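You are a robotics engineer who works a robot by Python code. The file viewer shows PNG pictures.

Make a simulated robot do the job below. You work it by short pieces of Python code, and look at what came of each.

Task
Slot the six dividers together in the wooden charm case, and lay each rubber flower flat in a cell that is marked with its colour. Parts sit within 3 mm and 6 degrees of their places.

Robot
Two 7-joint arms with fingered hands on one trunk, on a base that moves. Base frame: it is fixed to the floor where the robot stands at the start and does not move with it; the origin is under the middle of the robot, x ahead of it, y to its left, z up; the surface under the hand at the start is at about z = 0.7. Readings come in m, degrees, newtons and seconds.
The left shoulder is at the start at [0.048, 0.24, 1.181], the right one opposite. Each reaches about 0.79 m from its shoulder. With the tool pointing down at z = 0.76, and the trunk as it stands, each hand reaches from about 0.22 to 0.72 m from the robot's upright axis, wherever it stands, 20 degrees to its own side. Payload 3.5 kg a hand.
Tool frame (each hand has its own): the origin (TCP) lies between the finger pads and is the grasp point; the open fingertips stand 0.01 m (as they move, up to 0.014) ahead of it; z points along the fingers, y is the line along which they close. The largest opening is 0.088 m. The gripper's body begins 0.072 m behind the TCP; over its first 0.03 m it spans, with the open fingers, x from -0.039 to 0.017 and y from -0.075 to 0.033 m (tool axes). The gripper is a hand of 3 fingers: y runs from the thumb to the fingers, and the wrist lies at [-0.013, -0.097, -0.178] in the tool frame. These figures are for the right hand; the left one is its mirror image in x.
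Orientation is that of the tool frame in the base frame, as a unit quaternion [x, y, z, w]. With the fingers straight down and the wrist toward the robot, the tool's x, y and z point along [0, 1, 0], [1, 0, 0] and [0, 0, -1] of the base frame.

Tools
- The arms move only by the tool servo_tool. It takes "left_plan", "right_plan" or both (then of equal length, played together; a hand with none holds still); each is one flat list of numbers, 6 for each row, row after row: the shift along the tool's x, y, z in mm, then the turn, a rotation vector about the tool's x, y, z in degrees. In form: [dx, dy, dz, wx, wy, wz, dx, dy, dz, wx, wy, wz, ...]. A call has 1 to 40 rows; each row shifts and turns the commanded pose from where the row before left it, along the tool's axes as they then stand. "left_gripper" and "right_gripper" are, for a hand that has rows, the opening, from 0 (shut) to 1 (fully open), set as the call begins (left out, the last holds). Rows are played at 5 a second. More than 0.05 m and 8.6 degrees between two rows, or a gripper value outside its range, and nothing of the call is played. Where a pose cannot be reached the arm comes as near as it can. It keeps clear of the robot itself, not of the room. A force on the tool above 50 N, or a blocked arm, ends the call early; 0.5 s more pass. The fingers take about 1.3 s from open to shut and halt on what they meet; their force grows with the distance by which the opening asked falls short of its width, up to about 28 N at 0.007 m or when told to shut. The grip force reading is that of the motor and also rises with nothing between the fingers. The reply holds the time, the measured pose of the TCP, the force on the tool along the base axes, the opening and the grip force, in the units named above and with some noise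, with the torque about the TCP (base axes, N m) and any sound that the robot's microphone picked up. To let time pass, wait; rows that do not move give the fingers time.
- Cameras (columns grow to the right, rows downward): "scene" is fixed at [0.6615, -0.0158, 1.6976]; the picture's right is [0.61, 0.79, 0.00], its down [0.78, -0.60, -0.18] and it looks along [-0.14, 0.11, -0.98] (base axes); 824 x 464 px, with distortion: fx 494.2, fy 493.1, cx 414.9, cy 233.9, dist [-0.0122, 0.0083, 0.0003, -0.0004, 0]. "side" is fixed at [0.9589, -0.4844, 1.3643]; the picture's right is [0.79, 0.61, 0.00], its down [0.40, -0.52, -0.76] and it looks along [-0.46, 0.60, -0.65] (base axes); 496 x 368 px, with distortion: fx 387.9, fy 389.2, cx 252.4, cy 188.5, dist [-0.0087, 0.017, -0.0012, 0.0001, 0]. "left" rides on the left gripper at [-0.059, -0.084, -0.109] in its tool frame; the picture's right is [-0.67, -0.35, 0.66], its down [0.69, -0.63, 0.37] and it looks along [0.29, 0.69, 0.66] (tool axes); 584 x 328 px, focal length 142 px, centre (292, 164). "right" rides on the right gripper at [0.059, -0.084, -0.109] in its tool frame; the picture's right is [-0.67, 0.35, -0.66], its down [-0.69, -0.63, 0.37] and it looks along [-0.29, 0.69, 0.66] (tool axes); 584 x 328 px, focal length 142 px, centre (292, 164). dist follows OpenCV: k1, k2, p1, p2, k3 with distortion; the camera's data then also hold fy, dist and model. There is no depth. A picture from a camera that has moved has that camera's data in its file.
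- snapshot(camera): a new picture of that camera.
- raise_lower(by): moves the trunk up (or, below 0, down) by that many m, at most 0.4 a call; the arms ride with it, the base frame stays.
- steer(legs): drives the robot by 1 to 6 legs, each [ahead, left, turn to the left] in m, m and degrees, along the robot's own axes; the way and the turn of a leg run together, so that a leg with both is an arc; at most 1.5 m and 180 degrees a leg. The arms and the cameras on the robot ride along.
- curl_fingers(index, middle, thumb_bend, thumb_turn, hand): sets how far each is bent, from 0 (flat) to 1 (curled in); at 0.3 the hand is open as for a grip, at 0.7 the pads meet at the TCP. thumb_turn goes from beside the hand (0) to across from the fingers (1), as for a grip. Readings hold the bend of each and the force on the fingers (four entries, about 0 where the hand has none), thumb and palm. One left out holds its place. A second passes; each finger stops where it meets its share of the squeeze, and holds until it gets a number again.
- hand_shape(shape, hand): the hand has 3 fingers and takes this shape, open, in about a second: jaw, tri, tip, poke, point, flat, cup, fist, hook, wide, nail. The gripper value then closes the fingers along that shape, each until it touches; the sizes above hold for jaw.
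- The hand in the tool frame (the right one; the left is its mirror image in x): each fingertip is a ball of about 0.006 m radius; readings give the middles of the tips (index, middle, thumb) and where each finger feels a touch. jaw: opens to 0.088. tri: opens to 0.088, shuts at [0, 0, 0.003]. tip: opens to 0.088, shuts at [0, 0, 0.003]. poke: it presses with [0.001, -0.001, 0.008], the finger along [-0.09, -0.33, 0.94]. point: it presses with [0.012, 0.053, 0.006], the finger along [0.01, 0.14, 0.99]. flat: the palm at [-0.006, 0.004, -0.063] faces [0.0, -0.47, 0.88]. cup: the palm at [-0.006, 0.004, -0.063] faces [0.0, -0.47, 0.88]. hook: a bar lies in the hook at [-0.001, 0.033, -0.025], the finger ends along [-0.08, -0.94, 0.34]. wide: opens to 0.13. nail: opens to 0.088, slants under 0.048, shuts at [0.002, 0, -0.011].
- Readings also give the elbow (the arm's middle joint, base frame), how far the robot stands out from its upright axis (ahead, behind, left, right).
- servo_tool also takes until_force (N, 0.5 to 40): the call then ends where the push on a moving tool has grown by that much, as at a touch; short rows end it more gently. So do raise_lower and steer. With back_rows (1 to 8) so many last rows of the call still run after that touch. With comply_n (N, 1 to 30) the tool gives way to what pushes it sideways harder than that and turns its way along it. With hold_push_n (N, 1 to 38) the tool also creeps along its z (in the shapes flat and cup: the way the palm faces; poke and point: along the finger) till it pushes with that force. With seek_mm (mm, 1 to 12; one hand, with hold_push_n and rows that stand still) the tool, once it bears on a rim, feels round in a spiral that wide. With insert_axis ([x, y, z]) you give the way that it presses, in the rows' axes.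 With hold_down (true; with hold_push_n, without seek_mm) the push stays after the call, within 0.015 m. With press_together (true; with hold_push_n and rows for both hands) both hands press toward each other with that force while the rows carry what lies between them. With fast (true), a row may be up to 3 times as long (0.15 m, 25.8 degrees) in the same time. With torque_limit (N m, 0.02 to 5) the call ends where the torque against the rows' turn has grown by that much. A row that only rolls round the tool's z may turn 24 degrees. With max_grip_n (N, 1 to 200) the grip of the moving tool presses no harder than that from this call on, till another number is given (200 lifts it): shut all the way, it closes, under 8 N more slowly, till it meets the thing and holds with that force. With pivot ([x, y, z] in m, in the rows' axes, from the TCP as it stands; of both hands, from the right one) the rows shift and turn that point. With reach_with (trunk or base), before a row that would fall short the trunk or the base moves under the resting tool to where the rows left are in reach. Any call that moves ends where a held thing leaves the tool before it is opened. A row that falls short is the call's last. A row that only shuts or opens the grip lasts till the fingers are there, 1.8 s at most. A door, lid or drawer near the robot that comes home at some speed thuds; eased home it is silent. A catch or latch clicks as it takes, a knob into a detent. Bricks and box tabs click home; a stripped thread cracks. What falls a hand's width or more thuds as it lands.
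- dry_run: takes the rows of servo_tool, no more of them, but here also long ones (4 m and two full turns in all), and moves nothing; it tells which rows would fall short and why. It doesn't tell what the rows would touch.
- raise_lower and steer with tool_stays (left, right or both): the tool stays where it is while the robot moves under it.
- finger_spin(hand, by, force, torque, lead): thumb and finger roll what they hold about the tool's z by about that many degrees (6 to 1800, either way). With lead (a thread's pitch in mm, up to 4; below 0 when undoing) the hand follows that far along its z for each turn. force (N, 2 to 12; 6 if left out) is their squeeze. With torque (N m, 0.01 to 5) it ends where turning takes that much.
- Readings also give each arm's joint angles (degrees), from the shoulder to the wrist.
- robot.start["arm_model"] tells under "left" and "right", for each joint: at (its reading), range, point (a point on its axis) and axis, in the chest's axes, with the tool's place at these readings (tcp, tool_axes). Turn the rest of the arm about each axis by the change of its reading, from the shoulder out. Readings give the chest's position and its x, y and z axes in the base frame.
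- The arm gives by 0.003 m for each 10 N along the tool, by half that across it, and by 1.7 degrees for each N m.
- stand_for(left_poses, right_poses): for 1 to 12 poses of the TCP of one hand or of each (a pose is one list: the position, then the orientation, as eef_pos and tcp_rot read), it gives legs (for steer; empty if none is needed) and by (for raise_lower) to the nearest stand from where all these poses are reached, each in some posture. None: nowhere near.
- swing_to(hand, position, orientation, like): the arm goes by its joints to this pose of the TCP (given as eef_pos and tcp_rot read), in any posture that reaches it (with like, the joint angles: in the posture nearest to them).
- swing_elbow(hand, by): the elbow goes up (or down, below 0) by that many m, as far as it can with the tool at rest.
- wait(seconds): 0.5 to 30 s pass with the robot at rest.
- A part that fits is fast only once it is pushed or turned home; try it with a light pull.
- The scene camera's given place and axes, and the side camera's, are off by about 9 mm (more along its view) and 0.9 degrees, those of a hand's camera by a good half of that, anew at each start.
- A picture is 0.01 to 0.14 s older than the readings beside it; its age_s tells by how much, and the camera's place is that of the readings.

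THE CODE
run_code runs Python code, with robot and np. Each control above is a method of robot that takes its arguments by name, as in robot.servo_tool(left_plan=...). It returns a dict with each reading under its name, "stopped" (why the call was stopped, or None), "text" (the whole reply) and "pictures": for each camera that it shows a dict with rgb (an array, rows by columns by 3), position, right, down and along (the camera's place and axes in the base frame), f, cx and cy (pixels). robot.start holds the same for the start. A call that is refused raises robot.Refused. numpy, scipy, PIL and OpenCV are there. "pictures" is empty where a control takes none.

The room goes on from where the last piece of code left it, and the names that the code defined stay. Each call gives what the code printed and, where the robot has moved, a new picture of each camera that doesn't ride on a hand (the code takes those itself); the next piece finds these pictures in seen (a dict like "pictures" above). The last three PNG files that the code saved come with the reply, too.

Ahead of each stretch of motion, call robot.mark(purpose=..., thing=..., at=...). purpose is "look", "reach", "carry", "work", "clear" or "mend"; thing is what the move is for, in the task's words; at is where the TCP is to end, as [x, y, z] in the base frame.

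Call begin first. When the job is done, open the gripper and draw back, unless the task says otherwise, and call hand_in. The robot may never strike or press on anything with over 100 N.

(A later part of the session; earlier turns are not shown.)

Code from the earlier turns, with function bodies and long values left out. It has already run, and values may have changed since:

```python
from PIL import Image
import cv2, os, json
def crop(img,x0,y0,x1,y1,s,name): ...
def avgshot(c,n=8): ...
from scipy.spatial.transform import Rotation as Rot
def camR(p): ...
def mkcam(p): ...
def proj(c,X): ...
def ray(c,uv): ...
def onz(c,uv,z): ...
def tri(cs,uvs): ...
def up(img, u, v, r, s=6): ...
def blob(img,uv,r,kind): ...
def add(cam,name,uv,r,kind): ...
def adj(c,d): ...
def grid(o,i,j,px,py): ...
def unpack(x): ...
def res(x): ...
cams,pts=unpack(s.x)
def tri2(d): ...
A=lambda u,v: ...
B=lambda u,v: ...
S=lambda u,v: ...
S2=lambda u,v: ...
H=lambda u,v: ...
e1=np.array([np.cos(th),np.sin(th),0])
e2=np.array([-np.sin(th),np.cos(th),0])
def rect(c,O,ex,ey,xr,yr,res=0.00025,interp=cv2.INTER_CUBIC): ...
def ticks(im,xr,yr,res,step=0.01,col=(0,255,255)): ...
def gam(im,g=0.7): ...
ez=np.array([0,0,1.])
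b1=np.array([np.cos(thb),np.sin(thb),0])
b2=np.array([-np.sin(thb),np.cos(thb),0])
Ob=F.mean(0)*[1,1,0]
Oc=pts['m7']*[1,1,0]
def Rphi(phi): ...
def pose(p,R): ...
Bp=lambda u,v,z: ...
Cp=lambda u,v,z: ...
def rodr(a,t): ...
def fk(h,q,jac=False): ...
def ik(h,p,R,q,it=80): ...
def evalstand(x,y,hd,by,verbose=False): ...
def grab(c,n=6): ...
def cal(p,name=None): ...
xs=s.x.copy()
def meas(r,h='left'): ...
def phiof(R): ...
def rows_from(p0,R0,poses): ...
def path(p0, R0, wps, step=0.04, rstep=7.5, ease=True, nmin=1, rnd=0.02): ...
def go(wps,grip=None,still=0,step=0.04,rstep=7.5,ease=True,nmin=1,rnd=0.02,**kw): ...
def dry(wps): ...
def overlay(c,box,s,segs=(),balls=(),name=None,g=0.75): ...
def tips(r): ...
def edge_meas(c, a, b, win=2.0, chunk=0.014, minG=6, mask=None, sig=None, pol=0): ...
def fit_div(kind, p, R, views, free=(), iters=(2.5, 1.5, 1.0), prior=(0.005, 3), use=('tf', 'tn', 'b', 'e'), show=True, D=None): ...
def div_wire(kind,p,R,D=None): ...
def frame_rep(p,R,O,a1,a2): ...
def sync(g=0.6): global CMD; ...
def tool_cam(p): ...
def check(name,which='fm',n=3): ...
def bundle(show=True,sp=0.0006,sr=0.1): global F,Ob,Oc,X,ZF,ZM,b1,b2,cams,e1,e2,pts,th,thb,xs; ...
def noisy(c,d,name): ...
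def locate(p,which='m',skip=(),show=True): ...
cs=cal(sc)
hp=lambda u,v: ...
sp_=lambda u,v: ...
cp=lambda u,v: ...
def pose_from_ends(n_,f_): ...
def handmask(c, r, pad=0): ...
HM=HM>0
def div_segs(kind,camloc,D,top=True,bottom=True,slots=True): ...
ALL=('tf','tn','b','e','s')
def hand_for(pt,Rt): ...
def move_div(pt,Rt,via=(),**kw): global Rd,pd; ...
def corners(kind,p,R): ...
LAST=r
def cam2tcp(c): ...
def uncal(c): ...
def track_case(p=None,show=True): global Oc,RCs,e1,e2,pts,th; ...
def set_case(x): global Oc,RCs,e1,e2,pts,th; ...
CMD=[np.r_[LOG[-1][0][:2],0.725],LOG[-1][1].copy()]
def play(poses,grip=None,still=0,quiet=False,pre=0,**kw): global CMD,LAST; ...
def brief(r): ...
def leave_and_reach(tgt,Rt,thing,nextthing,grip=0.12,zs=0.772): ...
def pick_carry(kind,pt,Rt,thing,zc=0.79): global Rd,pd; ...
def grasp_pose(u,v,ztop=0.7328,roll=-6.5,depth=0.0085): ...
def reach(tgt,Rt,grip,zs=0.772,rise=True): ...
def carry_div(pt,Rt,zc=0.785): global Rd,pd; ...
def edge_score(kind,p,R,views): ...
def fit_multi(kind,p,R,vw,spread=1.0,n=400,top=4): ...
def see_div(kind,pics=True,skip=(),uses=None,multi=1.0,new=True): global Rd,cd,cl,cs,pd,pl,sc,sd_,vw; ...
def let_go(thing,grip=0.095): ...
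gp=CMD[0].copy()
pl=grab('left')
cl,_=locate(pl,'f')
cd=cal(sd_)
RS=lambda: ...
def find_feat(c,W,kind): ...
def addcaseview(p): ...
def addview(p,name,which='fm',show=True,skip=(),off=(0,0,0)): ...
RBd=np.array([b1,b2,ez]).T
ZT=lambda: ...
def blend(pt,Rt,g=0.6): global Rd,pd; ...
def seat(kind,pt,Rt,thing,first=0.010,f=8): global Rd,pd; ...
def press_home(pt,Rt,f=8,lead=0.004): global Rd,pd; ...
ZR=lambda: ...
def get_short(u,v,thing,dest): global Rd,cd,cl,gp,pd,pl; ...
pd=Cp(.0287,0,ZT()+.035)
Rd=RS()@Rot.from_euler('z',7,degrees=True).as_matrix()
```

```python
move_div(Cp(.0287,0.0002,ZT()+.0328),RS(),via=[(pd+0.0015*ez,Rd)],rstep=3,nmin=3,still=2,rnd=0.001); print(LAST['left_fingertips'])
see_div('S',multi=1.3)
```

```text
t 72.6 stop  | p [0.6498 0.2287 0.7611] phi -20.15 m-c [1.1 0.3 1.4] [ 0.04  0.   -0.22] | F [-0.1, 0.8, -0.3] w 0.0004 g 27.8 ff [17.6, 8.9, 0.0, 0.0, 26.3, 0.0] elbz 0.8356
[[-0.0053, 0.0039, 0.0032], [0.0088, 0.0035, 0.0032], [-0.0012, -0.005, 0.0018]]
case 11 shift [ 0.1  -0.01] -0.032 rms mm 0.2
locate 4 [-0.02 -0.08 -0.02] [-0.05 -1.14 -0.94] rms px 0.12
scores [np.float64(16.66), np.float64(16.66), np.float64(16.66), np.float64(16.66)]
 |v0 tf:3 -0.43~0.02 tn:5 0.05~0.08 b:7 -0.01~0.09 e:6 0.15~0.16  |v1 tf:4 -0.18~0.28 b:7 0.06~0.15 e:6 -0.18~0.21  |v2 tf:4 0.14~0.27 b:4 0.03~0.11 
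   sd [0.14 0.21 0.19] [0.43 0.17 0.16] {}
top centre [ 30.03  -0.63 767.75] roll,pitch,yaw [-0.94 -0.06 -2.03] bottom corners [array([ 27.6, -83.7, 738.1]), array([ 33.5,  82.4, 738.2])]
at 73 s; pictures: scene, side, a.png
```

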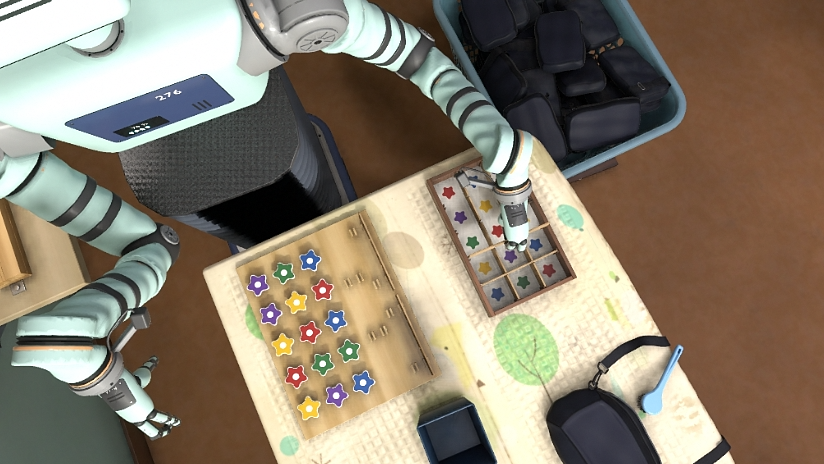

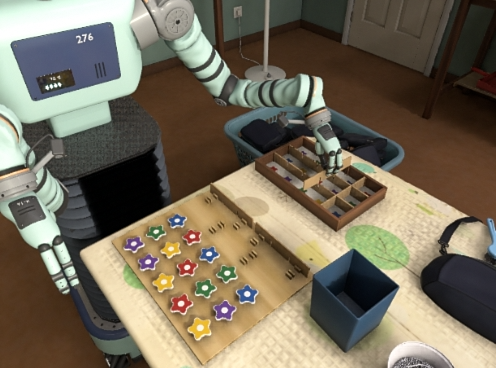

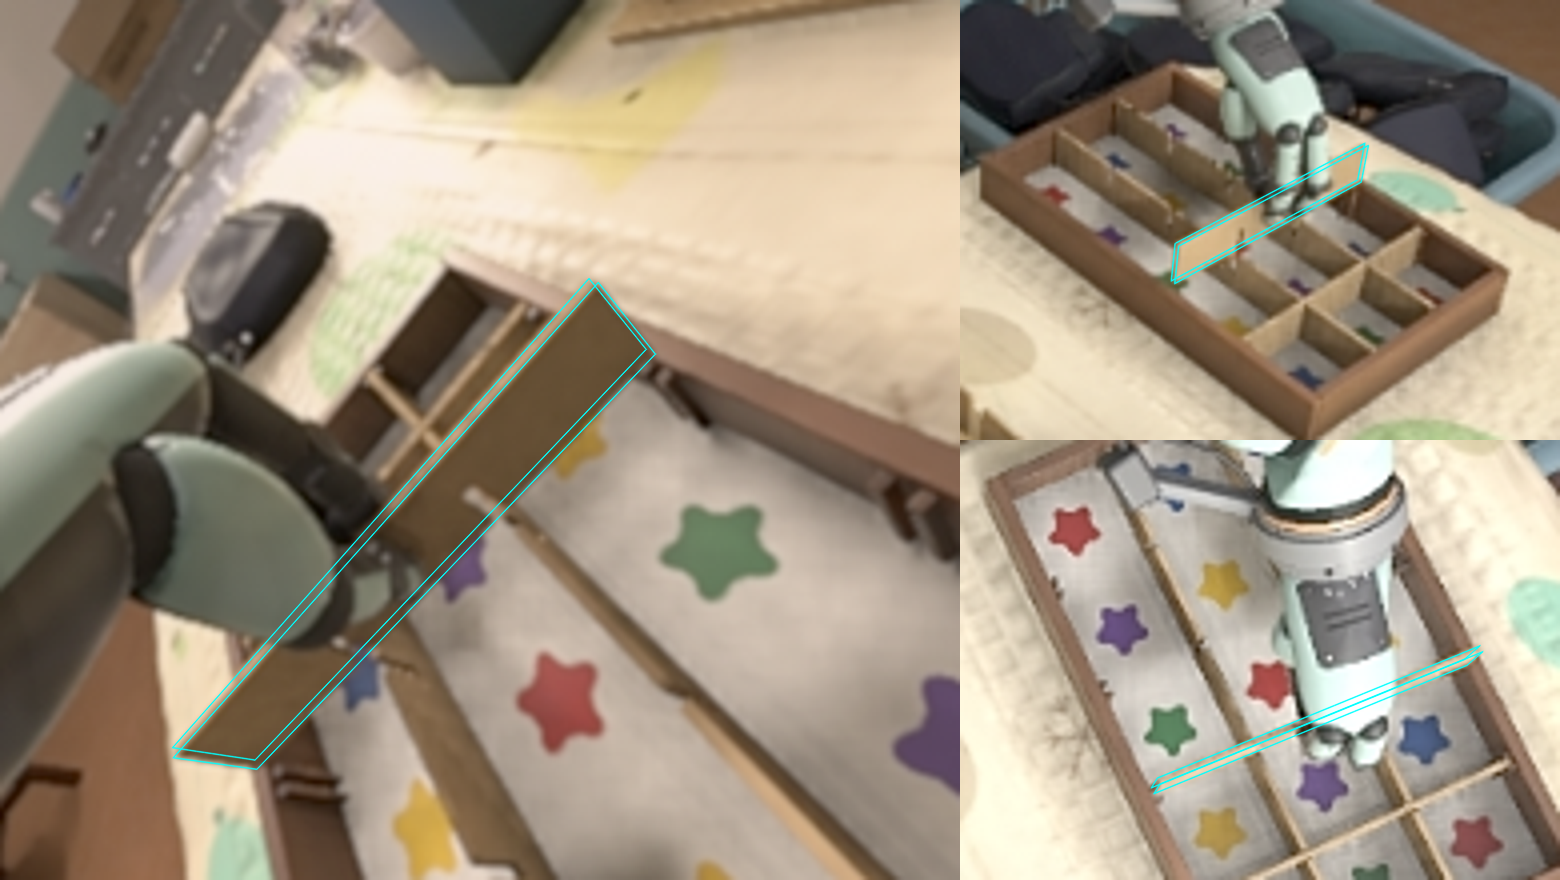

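```python
move_div(Cp(.0287,0.0002,ZT()+.032),RS(),nmin=3,still=2); print(LAST['left_fingertips'])
see_div('S',multi=1.0)
```

```text
t 73.9 stop  | p [0.6465 0.2291 0.7568] phi -17.94 m-c [-0.9 -0.4  0.1] [-0.28  0.08 -0.1 ] | F [0.6, -0.1, -0.8] w 0.0004 g 28.1 ff [17.4, 8.7, 0.0, 0.0, 26.2, 0.0] elbz 0.8345
[[-0.0053, 0.0039, 0.0032], [0.0088, 0.0035, 0.0032], [-0.0012, -0.005, 0.0018]]
case 11 shift [-0.03  0.  ] -0.002 rms mm 0.26
locate 4 [-0.03 -0.05  0.  ] [-0.82 -1.03 -0.37] rms px 0.10
scores [np.float64(16.49), np.float64(16.48), np.float64(16.48), np.float64(16.44)]
 |v0 tf:3 -0.38~0.00 tn:5 0.12~0.09 b:7 -0.02~0.08 e:6 -0.02~0.03  |v1 tf:4 -0.17~0.13 b:5 0.14~0.15 e:5 -0.25~0.18  |v2 tf:4 -0.01~0.42 b:4 -0.00~0.10 
   sd [0.13 0.23 0.19] [0.48 0.17 0.13] {}
top centre [ 28.37  -0.57 764.21] roll,pitch,yaw [ 0.08  0.19 -0.05] bottom corners [array([ 28.3, -83.8, 734.9]), array([ 28.4,  82.4, 734.3])]
at 74 s; pictures: scene, side, a.png
```

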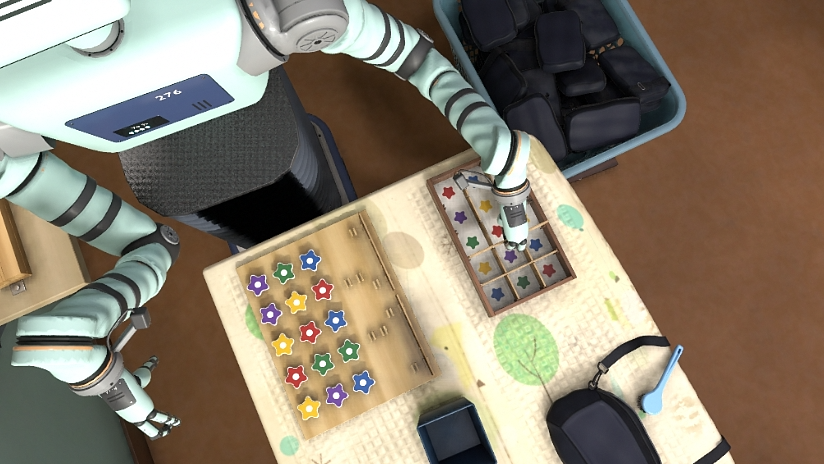

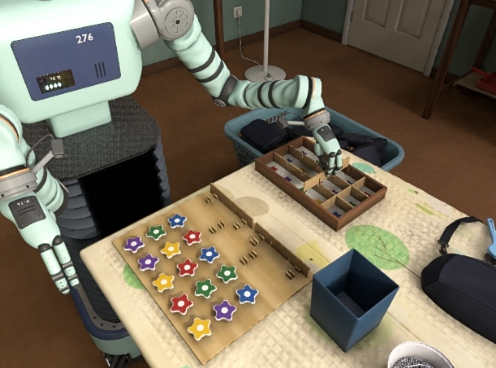

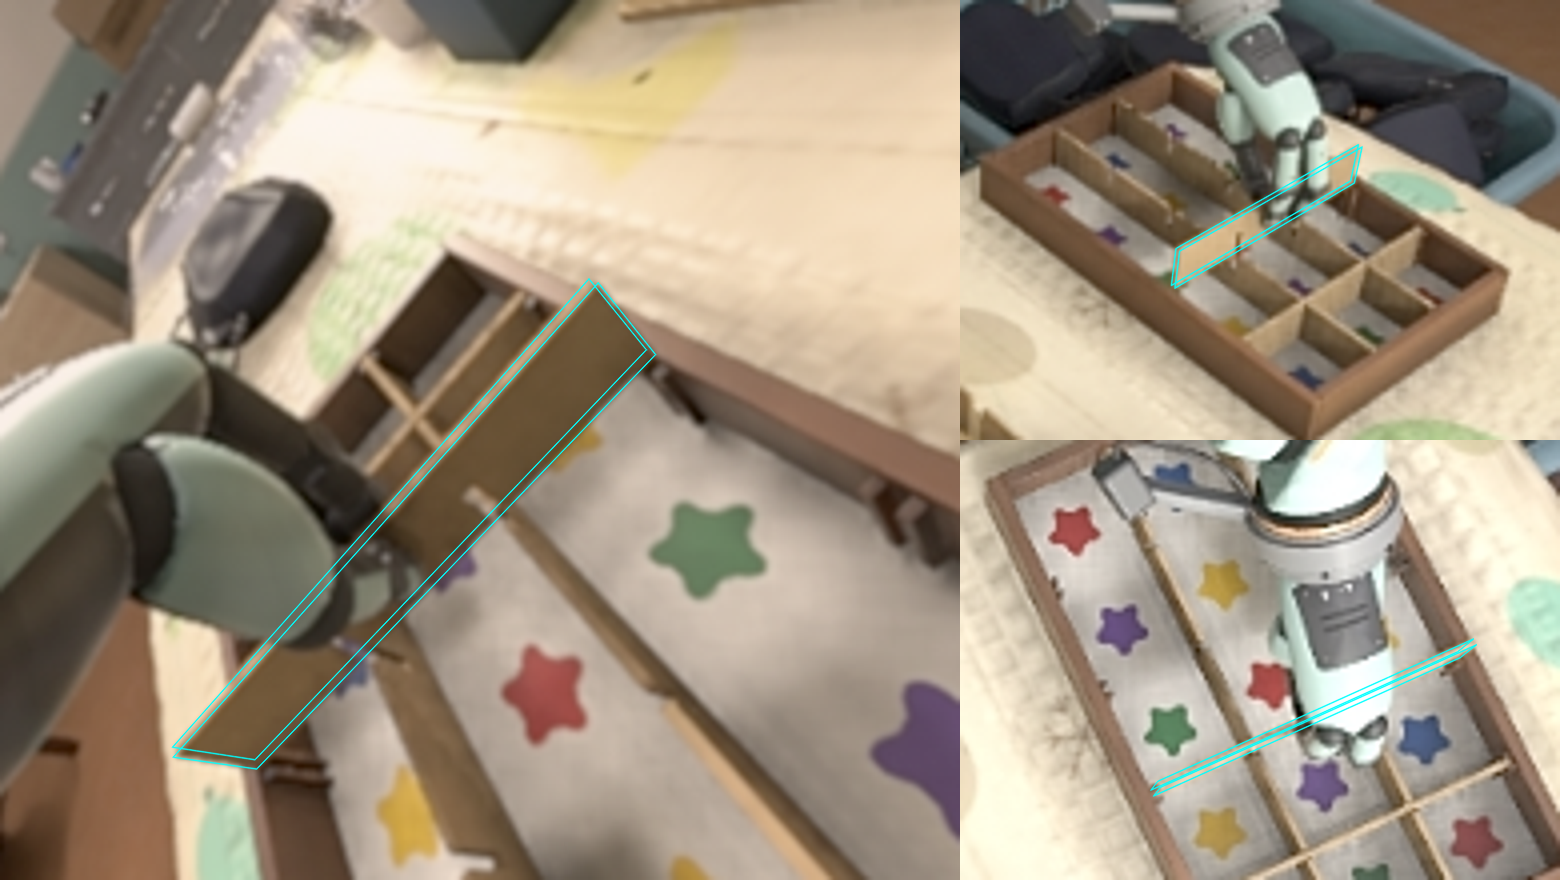

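```python
def seat(kind,pt,Rt,thing,first=0.009,f=8):
    global pd,Rd
    robot.mark(purpose='work',thing=thing,at=[CMD[0][0],CMD[0][1],CMD[0][2]-0.032])
    v0=hand_for(np.r_[pt[:2],pd[2]-0.0003],Rt); tp=np.r_[pt[:2],pd[2]-first]; v1=hand_for(tp,Rt)
    poses=[v0,(v0[0]-0.0007*ez,v0[1])]; poses+=path(*poses[-1],[v1],nmin=3,ease=False)
    r=play(poses,until_force=4); pd,Rd=tp,Rt.copy()
    if r['stopped']: see_div(kind,multi=1.5); return False
    zexp=pd[2]; see_div(kind,multi=1.0)
    pit=Rot.from_matrix(Rt.T@Rd).as_euler('xyz',degrees=True)
    if abs(pit[1])>1.0 or abs(pd[2]-zexp)>0.002: print('not level'); return False
    dz=pd[2]-ZT()+0.004; z0=CMD[0][2]; zd=pd[2]
    r=go([(CMD[0]+[0,0,-dz],CMD[1])],step=0.004,ease=False,until_force=f)
    pd=np.r_[pt[:2],max(ZT(),zd-(z0-meas(r)[0][2])-0.001)]; Rd=Rt.copy()
    return True
if seat('S',Cp(.0287,0.0002,ZT()),RS(),'second short divider'): see_div('S',multi=.5)
```

```text
t 75.3 stop  | p [0.6484 0.23   0.7481] phi -17.92 m-c [ 0.5 -0.2  0.4] [ 0.07 -0.13 -0.05] | F [-0.4, -1.5, -0.2] w 0.0004 g 27.6 ff [17.5, 8.8, 0.0, 0.0, 26.3, 0.1] elbz 0.8314
case 10 shift [0.19 0.53] 0.029 rms mm 0.2
locate 4 [-0.   -0.05  0.03] [ 0.31  0.12 -0.03] rms px 0.11
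scores [np.float64(16.43), np.float64(16.43), np.float64(16.43), np.float64(16.43)]
 |v0 tf:4 -0.10~0.02 tn:5 0.49~0.15 b:7 0.02~0.05 e:5 0.12~0.19  |v1 tf:4 -0.06~0.06 b:5 0.10~0.27 e:6 0.60~0.37  |v2 tf:4 0.07~0.36 b:4 0.04~0.21 
   sd [0.17 0.2  0.18] [0.4  0.16 0.13] {}
top centre [ 29.05   0.48 755.18] roll,pitch,yaw [ 0.65 -0.47 -0.08] bottom corners [array([ 28.6, -82.4, 724.9]), array([ 28.8,  83.8, 726.3])]
t 77.0 stop  | p [0.6483 0.2308 0.7249] phi -18.08 m-c [0.4 0.6 3.7] [-0.02 -0.19 -0.22] | F [1.7, 0.3, 5.8] w 0.0004 g 27.5 ff [18.5, 9.4, 0.0, 0.1, 26.8, 0.1] elbz 0.8274
case 9 shift [0.33 1.13] 0.114 rms mm 0.19
locate 4 [-0.03  0.04  0.02] [-0.79 -0.92  0.28] rms px 0.07
scores [np.float64(14.05), np.float64(14.04), np.float64(14.04), np.float64(13.81)]
 |v0 tf:5 -0.24~0.31 tn:5 0.39~0.27 b:5 -0.08~0.46 e:1 -0.30~0.00  |v1 tf:4 0.01~0.05 b:3 0.09~0.05 e:4 -0.49~0.24  |v2 tf:4 -0.19~0.11 b:4 0.18~0.42 
   sd [0.26 0.24 0.23] [0.71 0.21 0.19] {}
top centre [ 28.34   1.03 732.56] roll,pitch,yaw [ 1.28 -0.13  0.24] bottom corners [array([ 28. , -82. , 702.8]), array([ 27.3,  84.2, 703.2])]
at 77 s; pictures: scene, side, a.png
```

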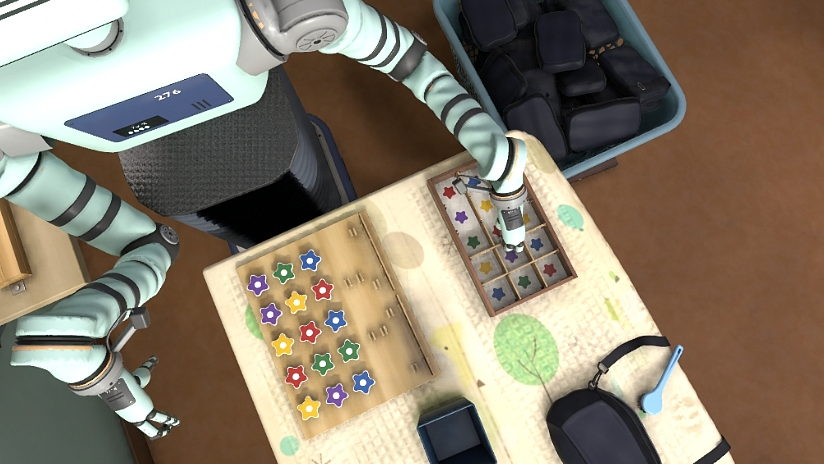

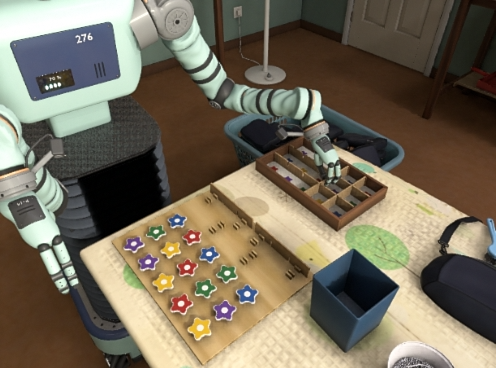

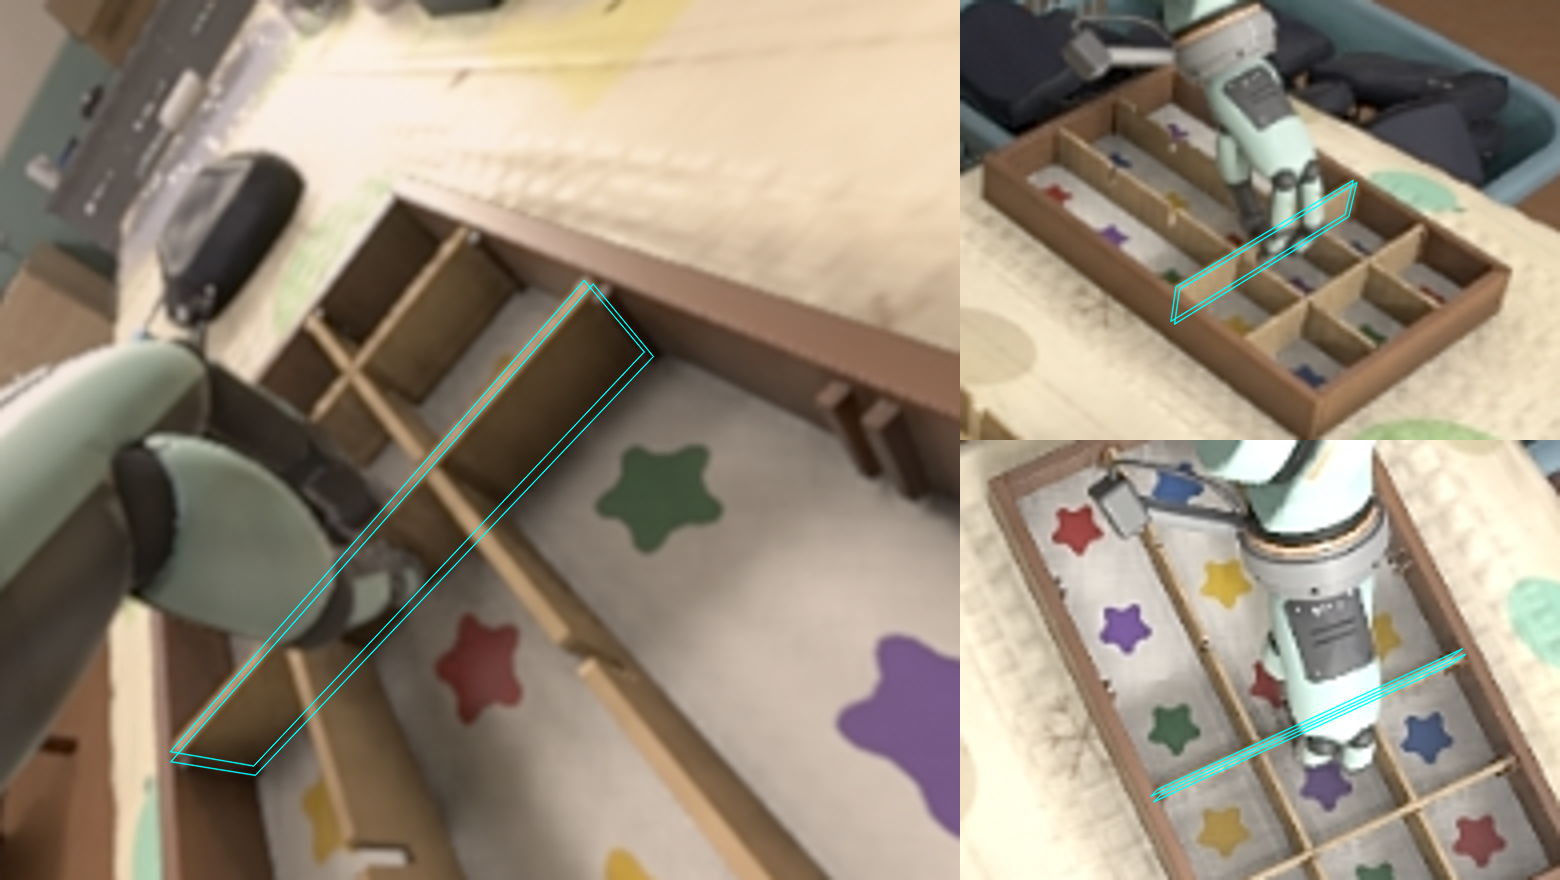

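```python
def fit_multi(kind,p,R,vw,spread=1.0,n=400,top=4):
    rng=np.random.default_rng(0); best=[(edge_score(kind,p,R,vw),p,R)]
    if spread>1.2:
        for y in np.arange(-8,8.1,1.0):
            for pt_ in np.arange(-4,4.1,1.0):
                for dz in(-.002,0,.002):
                    RR=R@Rot.from_euler('yz',[pt_,y],degrees=True).as_matrix(); best.append((edge_score(kind,p+dz*ez,RR,vw),p+dz*ez,RR))
        best.sort(key=lambda x:-x[0]); best=best[:30]
    for s_ in (1,.6,.35,.2):
        cands=list(best)
        for i in range(n):
            _,p0,R0=best[i%len(best)]
            pp=p0+R0@rng.normal(0,1,3)*0.0012*s_*spread; RR=R0@Rot.from_rotvec(np.radians(rng.normal(0,1,3)*[2,.8,.8])*s_*spread).as_matrix()
            cands.append((edge_score(kind,pp,RR,vw),pp,RR))
        cands.sort(key=lambda x:-x[0]); best=cands[:15]
    out=[]
    for _,pp,RR in best[:top]:
        pp,RR,_=fit_div(kind,pp,RR,vw,iters=(1.5,1,1),show=False); out.append((edge_score(kind,pp,RR,vw),pp,RR))
    out.sort(key=lambda x:-x[0]); print('score',round(float(out[0][0]),2))
    return fit_div(kind,out[0][1],out[0][2],vw,iters=(1,))
let_go('second short divider',grip=0.11); sync(.2)
if get_short(.0882,.180,'third short divider',Cp(-.0285,0,.723)):
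    track_case()
    carry_div(Cp(-.0283,0,ZT()+.037),RS(),zc=0.785)
    see_div('S',multi=1.3)
```

```text
t 83.8 stop  | p [ 0.6802 -0.0229  0.7289] phi -101.95 m-c [0.5 0.6 1.5] [0.21 0.05 0.32] | F [0.6, -0.2, -0.1] w 0.0098 g 0.1 ff [0.0, 0.0, 0.0, 0.1, 0.1, 0.0] elbz 0.8801
t 84.9 stop  | p [ 0.6826 -0.0245  0.7273] phi -101.95 m-c [ 2.9 -1.  -0.1] [0.21 0.05 0.32] | F [-0.2, -0.7, -0.4] w 0.0005 g 28.0 ff [16.5, 9.1, 0.1, 0.1, 25.6, 0.0] elbz 0.884
[[-0.0047, 0.0036, 0.0032], [0.0076, 0.0047, 0.0036], [0.0001, -0.0054, 0.0009]] [0.23, -0.1, 0.06]
t 86.0 stop  | p [ 0.6814 -0.0238  0.7416] phi -102.19 m-c [ 1.7 -0.3  0.2] [-0.02  0.18  0.08] | F [0.0, -0.1, 0.4] w 0.0 g 28.9 ff [16.5, 9.3, 0.0, 0.1, 25.8, 0.0] elbz 0.8798
[[-0.0047, 0.0036, 0.0032], [0.0066, 0.0048, 0.0032], [-0.0005, -0.0054, 0.0006]]
score 8.78
 |v0 tf:4 -0.01~0.05 tn:4 -0.01~0.05 b:5 0.32~0.34 e:6 0.05~0.18  |v1 tn:5 0.29~0.23 b:4 -0.12~0.03 e:6 -0.61~0.24 
   sd [0.22 0.25 0.23] [0.74 0.23 0.23] {}
(array([ 87.16, 178.85, 749.25]), array([ 1.3 ,  0.86, -0.37]))
case 9 shift [-0.  -0.2] 0.013 rms mm 0.17
t 89.5 stop  | p [0.5939 0.2446 0.7645] phi -12.92 m-c [ 1.5 -0.2  2.6] [ 0.02  0.15 -0.15] | F [0.0, -0.5, -0.3] w 0.0 g 27.9 ff [16.7, 8.9, 0.0, 0.0, 25.4, 0.0] elbz 0.8376
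[[-0.0047, 0.0036, 0.0032], [0.0097, 0.0044, 0.0025], [-0.0005, -0.0054, 0.0006]]
case 12 shift [0.   0.12] 0.007 rms mm 0.19
locate 4 [ 0.    0.05 -0.09] [-0.38 -0.82  0.13] rms px 0.07
score 16.56
 |v0 tf:3 -0.49~0.00 tn:5 0.07~0.08 b:5 -0.05~0.09 e:6 0.01~0.11  |v1 tf:4 -0.14~0.05 b:6 0.03~0.08 e:5 -0.20~0.39  |v2 tf:4 -0.01~0.24 b:4 0.04~0.02 
   sd [0.12 0.18 0.17] [0.41 0.15 0.1 ] {}
top centre [-27.16  -1.29 770.88] roll,pitch,yaw [ 1.11 -0.83  1.18] bottom corners [array([-26. , -84. , 740.1]), array([-29.5,  82.2, 742.5])]
at 90 s; pictures: scene, side, a.png
```

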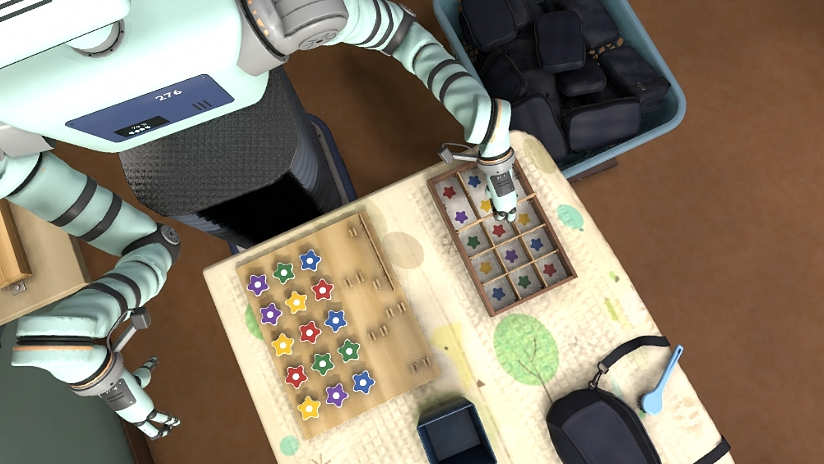

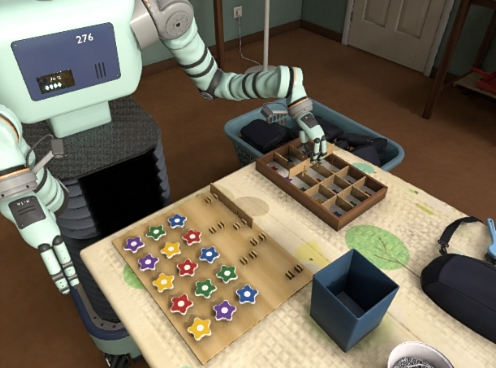

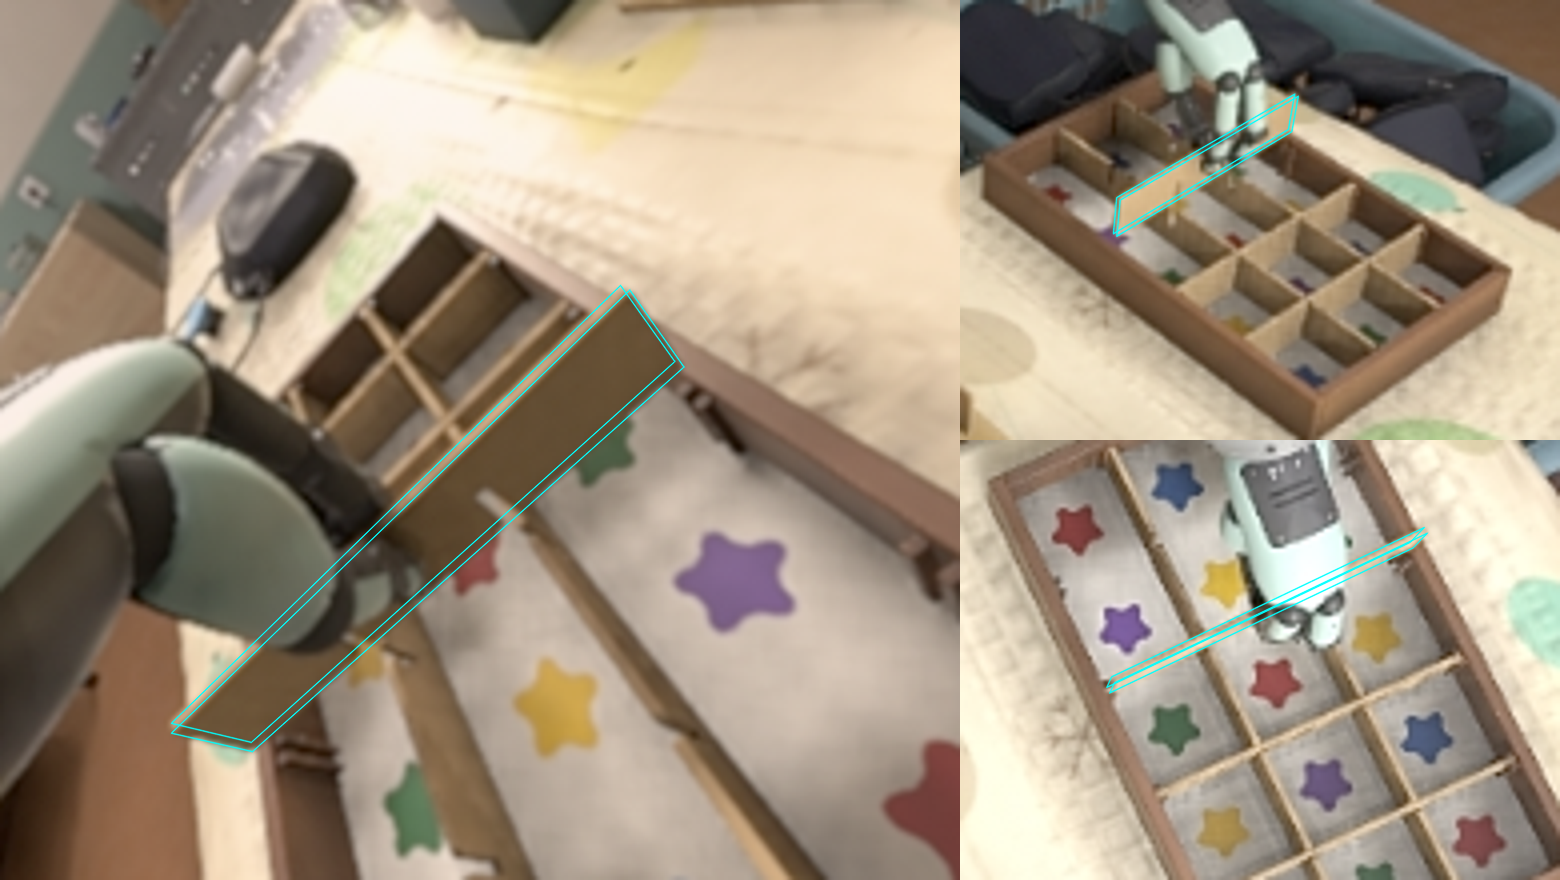

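```python
def aligned(u,tol=0.0011):
    cs_=np.array(corners('S',pd,Rd))/1e3
    return np.abs(cs_[:,0]-u).max()<tol+.0005 and abs(cs_[:,1].mean())<tol+.0003 and abs(cs_[0,2]-cs_[1,2])<0.002 and cs_[:,2].min()>ZT()+0.0005
move_div(Cp(-.0283,0.0001,ZT()+.0322),RS(),nmin=3,still=2); print(LAST['left_fingertips'])
see_div('S',multi=1.0)
if aligned(-.0283):
    if seat('S',Cp(-.0283,0.0001,ZT()),RS(),'third short divider'): see_div('S',multi=.5)
```

```text
t 90.6 stop  | p [0.5926 0.246  0.7581] phi -13.94 m-c [ 0.8 -0.3  2.2] [-0.04 -0.05 -0.11] | F [0.5, 0.2, 0.4] w 0.0 g 28.3 ff [16.7, 8.8, 0.1, 0.1, 25.3, 0.1] elbz 0.8395
[[-0.0047, 0.0036, 0.0032], [0.0097, 0.0044, 0.0025], [-0.0005, -0.0054, 0.0006]]
case 12 shift [-0.01 -0.  ] 0.002 rms mm 0.19
locate 4 [0.   0.05 0.05] [-0.35 -0.08  0.09] rms px 0.06
score 16.24
 |v0 tf:3 -0.50~0.00 tn:5 0.09~0.05 b:7 0.00~0.03 e:6 -0.00~0.07  |v1 tf:3 -0.08~0.12 b:6 0.06~0.11 e:5 -0.23~0.09  |v2 tf:4 0.09~0.23 b:4 0.09~0.17 
   sd [0.13 0.18 0.16] [0.39 0.15 0.12] {}
top centre [-29.42  -0.17 764.68] roll,pitch,yaw [-0.17 -0.05  0.06] bottom corners [array([-29.2, -83.2, 735. ]), array([-29.4,  83. , 735.2])]
t 92.0 stop  | p [0.5936 0.2473 0.7489] phi -14.11 m-c [0.6 1.  2. ] [ 0.08 -0.16 -0.2 ] | F [-0.7, -0.6, 0.6] w 0.0 g 27.9 ff [16.1, 9.3, 0.1, 0.0, 26.2, 0.0] elbz 0.8367
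case 11 shift [0.32 0.55] -0.051 rms mm 0.2
locate 4 [ 0.05  0.05 -0.06] [-0.71 -0.69 -0.66] rms px 0.08
score 16.19
 |v0 tf:3 -0.09~0.01 tn:5 0.47~0.16 b:7 -0.01~0.05 e:5 0.17~0.29  |v1 tf:3 -0.11~0.13 b:5 0.20~0.21 e:5 0.58~0.35  |v2 tf:4 0.12~0.35 b:4 0.08~0.14 
   sd [0.18 0.21 0.18] [0.43 0.17 0.14] {}
top centre [-27.65  -0.97 755.7 ] roll,pitch,yaw [ 1.31 -3.27  0.23] bottom corners [array([-28. , -82.2, 721.4]), array([-28.7,  83.7, 730.9])]
not level
at 92 s; pictures: scene, side, a.png
```

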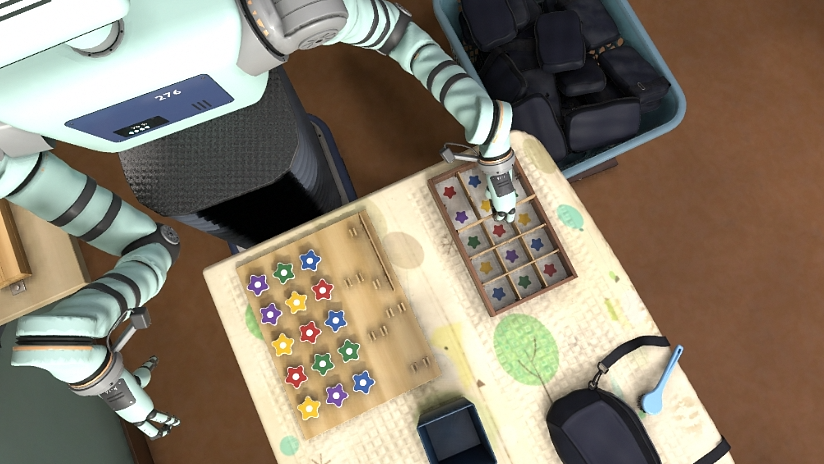

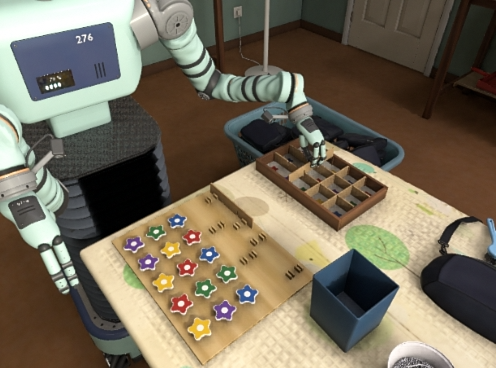

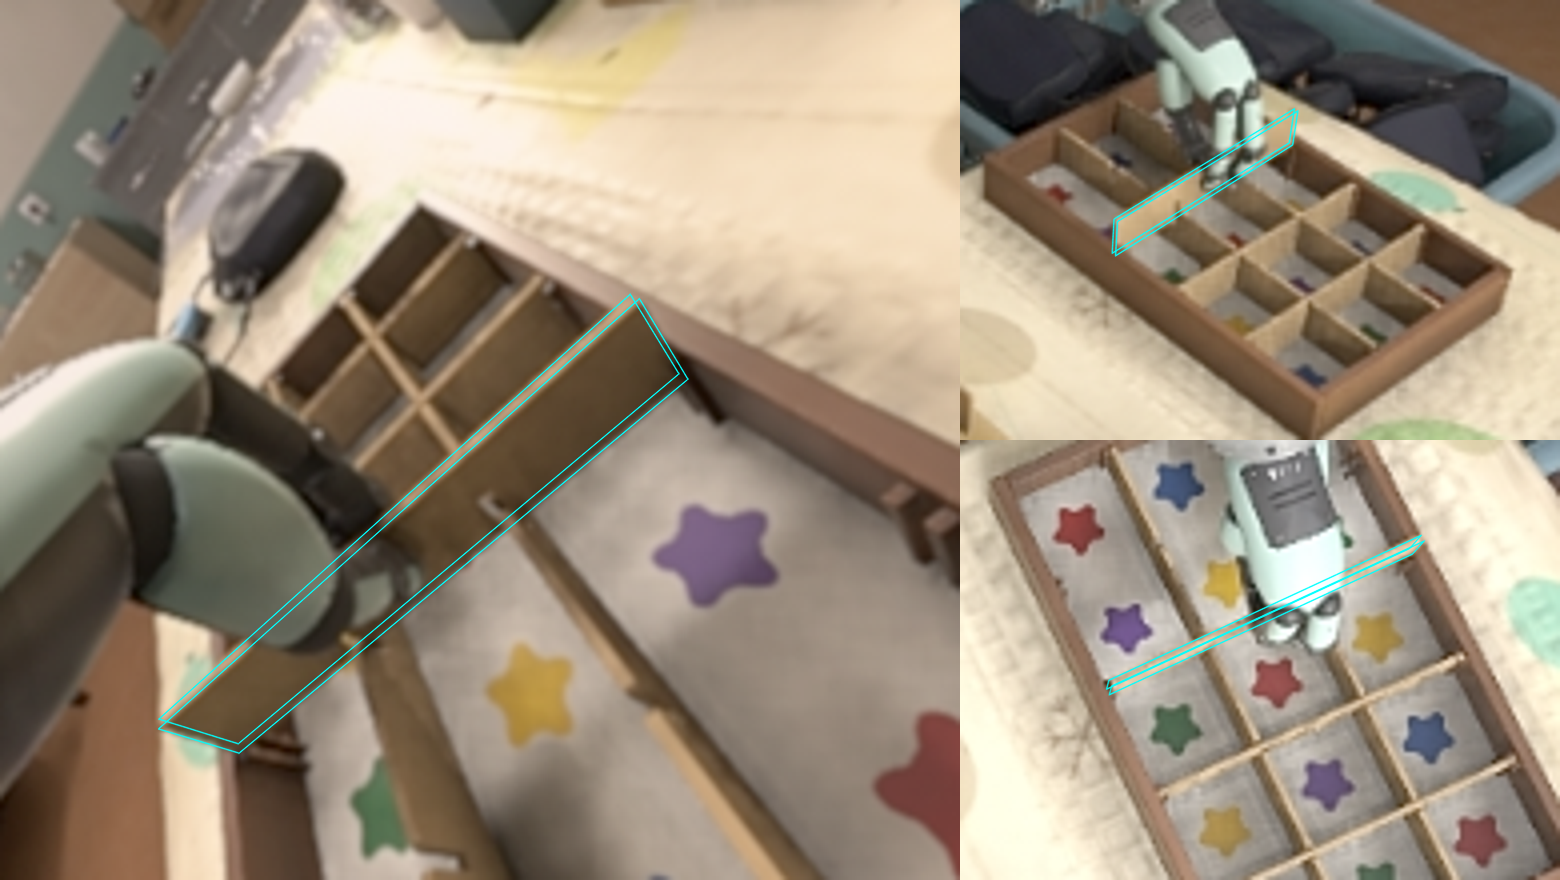

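```python
p0=CMD[0].copy(); R0=CMD[1].copy()
r=play([(p0-0.0011*e2,R0),(p0-0.0011*e2-0.001*ez,R0),(p0-0.0011*e2-0.003*ez,R0)],until_force=4)
pd=pd-0.001*e2-0.003*ez; Rd=Rot.from_rotvec(0.5*Rot.from_matrix(RS()@Rd.T).as_rotvec()).as_matrix()@Rd
see_div('S',multi=1.3)
```

```text
t 93.1 stop  | p [0.5939 0.2466 0.7454] phi -13.95 m-c [1.2 1.4 1.5] [ 0.14 -0.25 -0.03] | F [-0.4, 1.1, 1.5] w 0.0001 g 27.7 ff [15.7, 10.1, 0.0, 0.0, 26.9, 0.1] elbz 0.8359
case 11 shift [-0.    0.01] 0.01 rms mm 0.22
locate 4 [ 0.07  0.05 -0.18] [-1.02 -1.27 -0.97] rms px 0.11
score 16.3
 |v0 tf:3 -0.50~0.01 tn:5 0.16~0.15 b:7 -0.03~0.02 e:4 0.09~0.15  |v1 tf:3 -0.10~0.01 b:5 0.02~0.66 e:5 0.25~0.55  |v2 tf:4 0.08~0.23 b:4 0.16~0.12 
   sd [0.21 0.22 0.19] [0.51 0.2  0.15] {}
top centre [-28.03  -1.94 753.49] roll,pitch,yaw [ 0.22 -4.84  0.21] bottom corners [array([-27.9, -82.3, 717. ]), array([-28.5,  83.4, 731. ])]
at 93 s; pictures: scene, side, a.png
```

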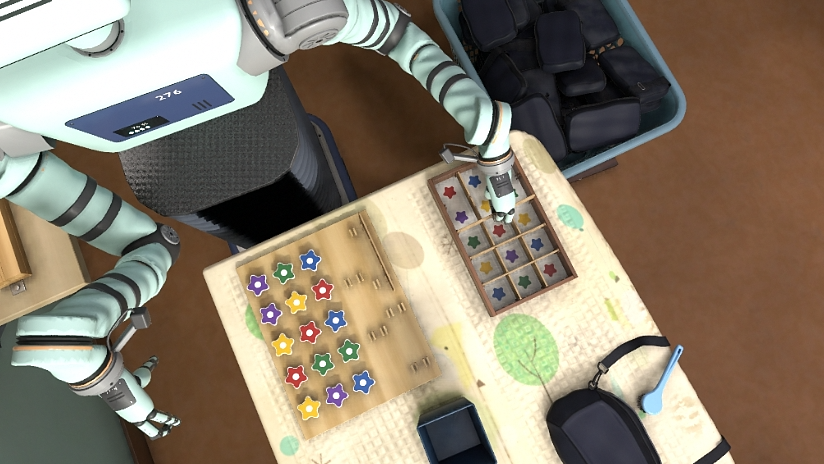

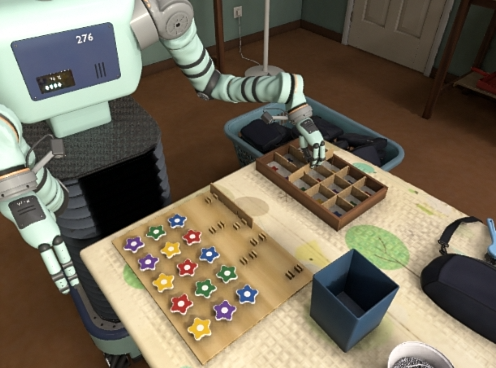

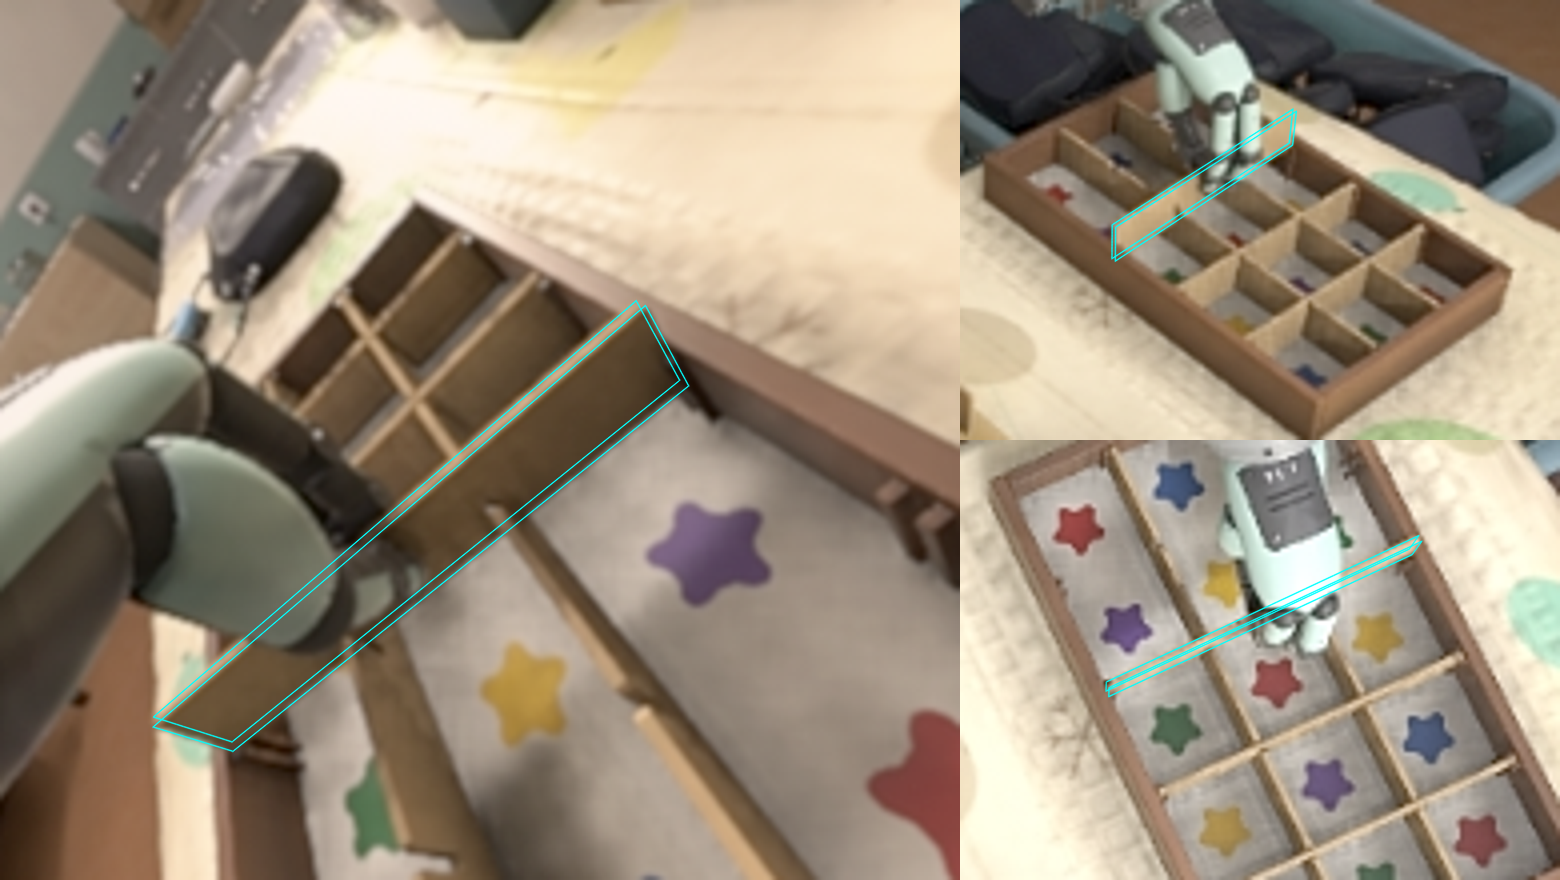

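```python
xr=(-.05,-.005); yr=(.055,.1); rs_=.0001
def ribs_on(im):
    for du in(-.0285-.0021,-.0285+.0021): x=int((du-xr[0])/rs_); cv2.line(im,(x,0),(x,40),(255,0,255),1)
    return im
c0=cams['scene']; O0=np.r_[xs[24:26],0]; a1=np.array([np.cos(xs[27]),np.sin(xs[27]),0]); a2=np.cross(ez,a1)
row1=[ribs_on(ticks(gam(rect(c,O+ez*z,u1,u2,xr,yr,rs_),.6),xr,yr,rs_,step=.005)) for c,O,u1,u2,z in[(c0,O0,a1,a2,.731),(cs,Oc,e1,e2,.731),(cs,Oc,e1,e2,.7605)]]
xr2=(-.05,-.005); yr2=(.70,.745)
row2=[ticks(gam(rect(c,Oc+e2*v,e1,ez,xr2,yr2,rs_),.55),xr2,yr2,rs_,step=.005) for c,v in[(cl,.081),(cl,.084),(cd,.081)]]
h=min(i.shape[0] for i in row1+row2); w=min(i.shape[1] for i in row1+row2)
Image.fromarray(np.vstack([np.hstack([i[:h,:w] for i in row1]),np.hstack([i[:h,:w] for i in row2])])).save('a.png')
print(LAST['left_torque'],LAST['left_fingertips'])
```

```text
[0.02, 0.02, -0.03] [[-0.0047, 0.0036, 0.0032], [0.0073, 0.004, 0.0024], [-0.0005, -0.0054, 0.0006]]
at 93 s; pictures: a.png
```

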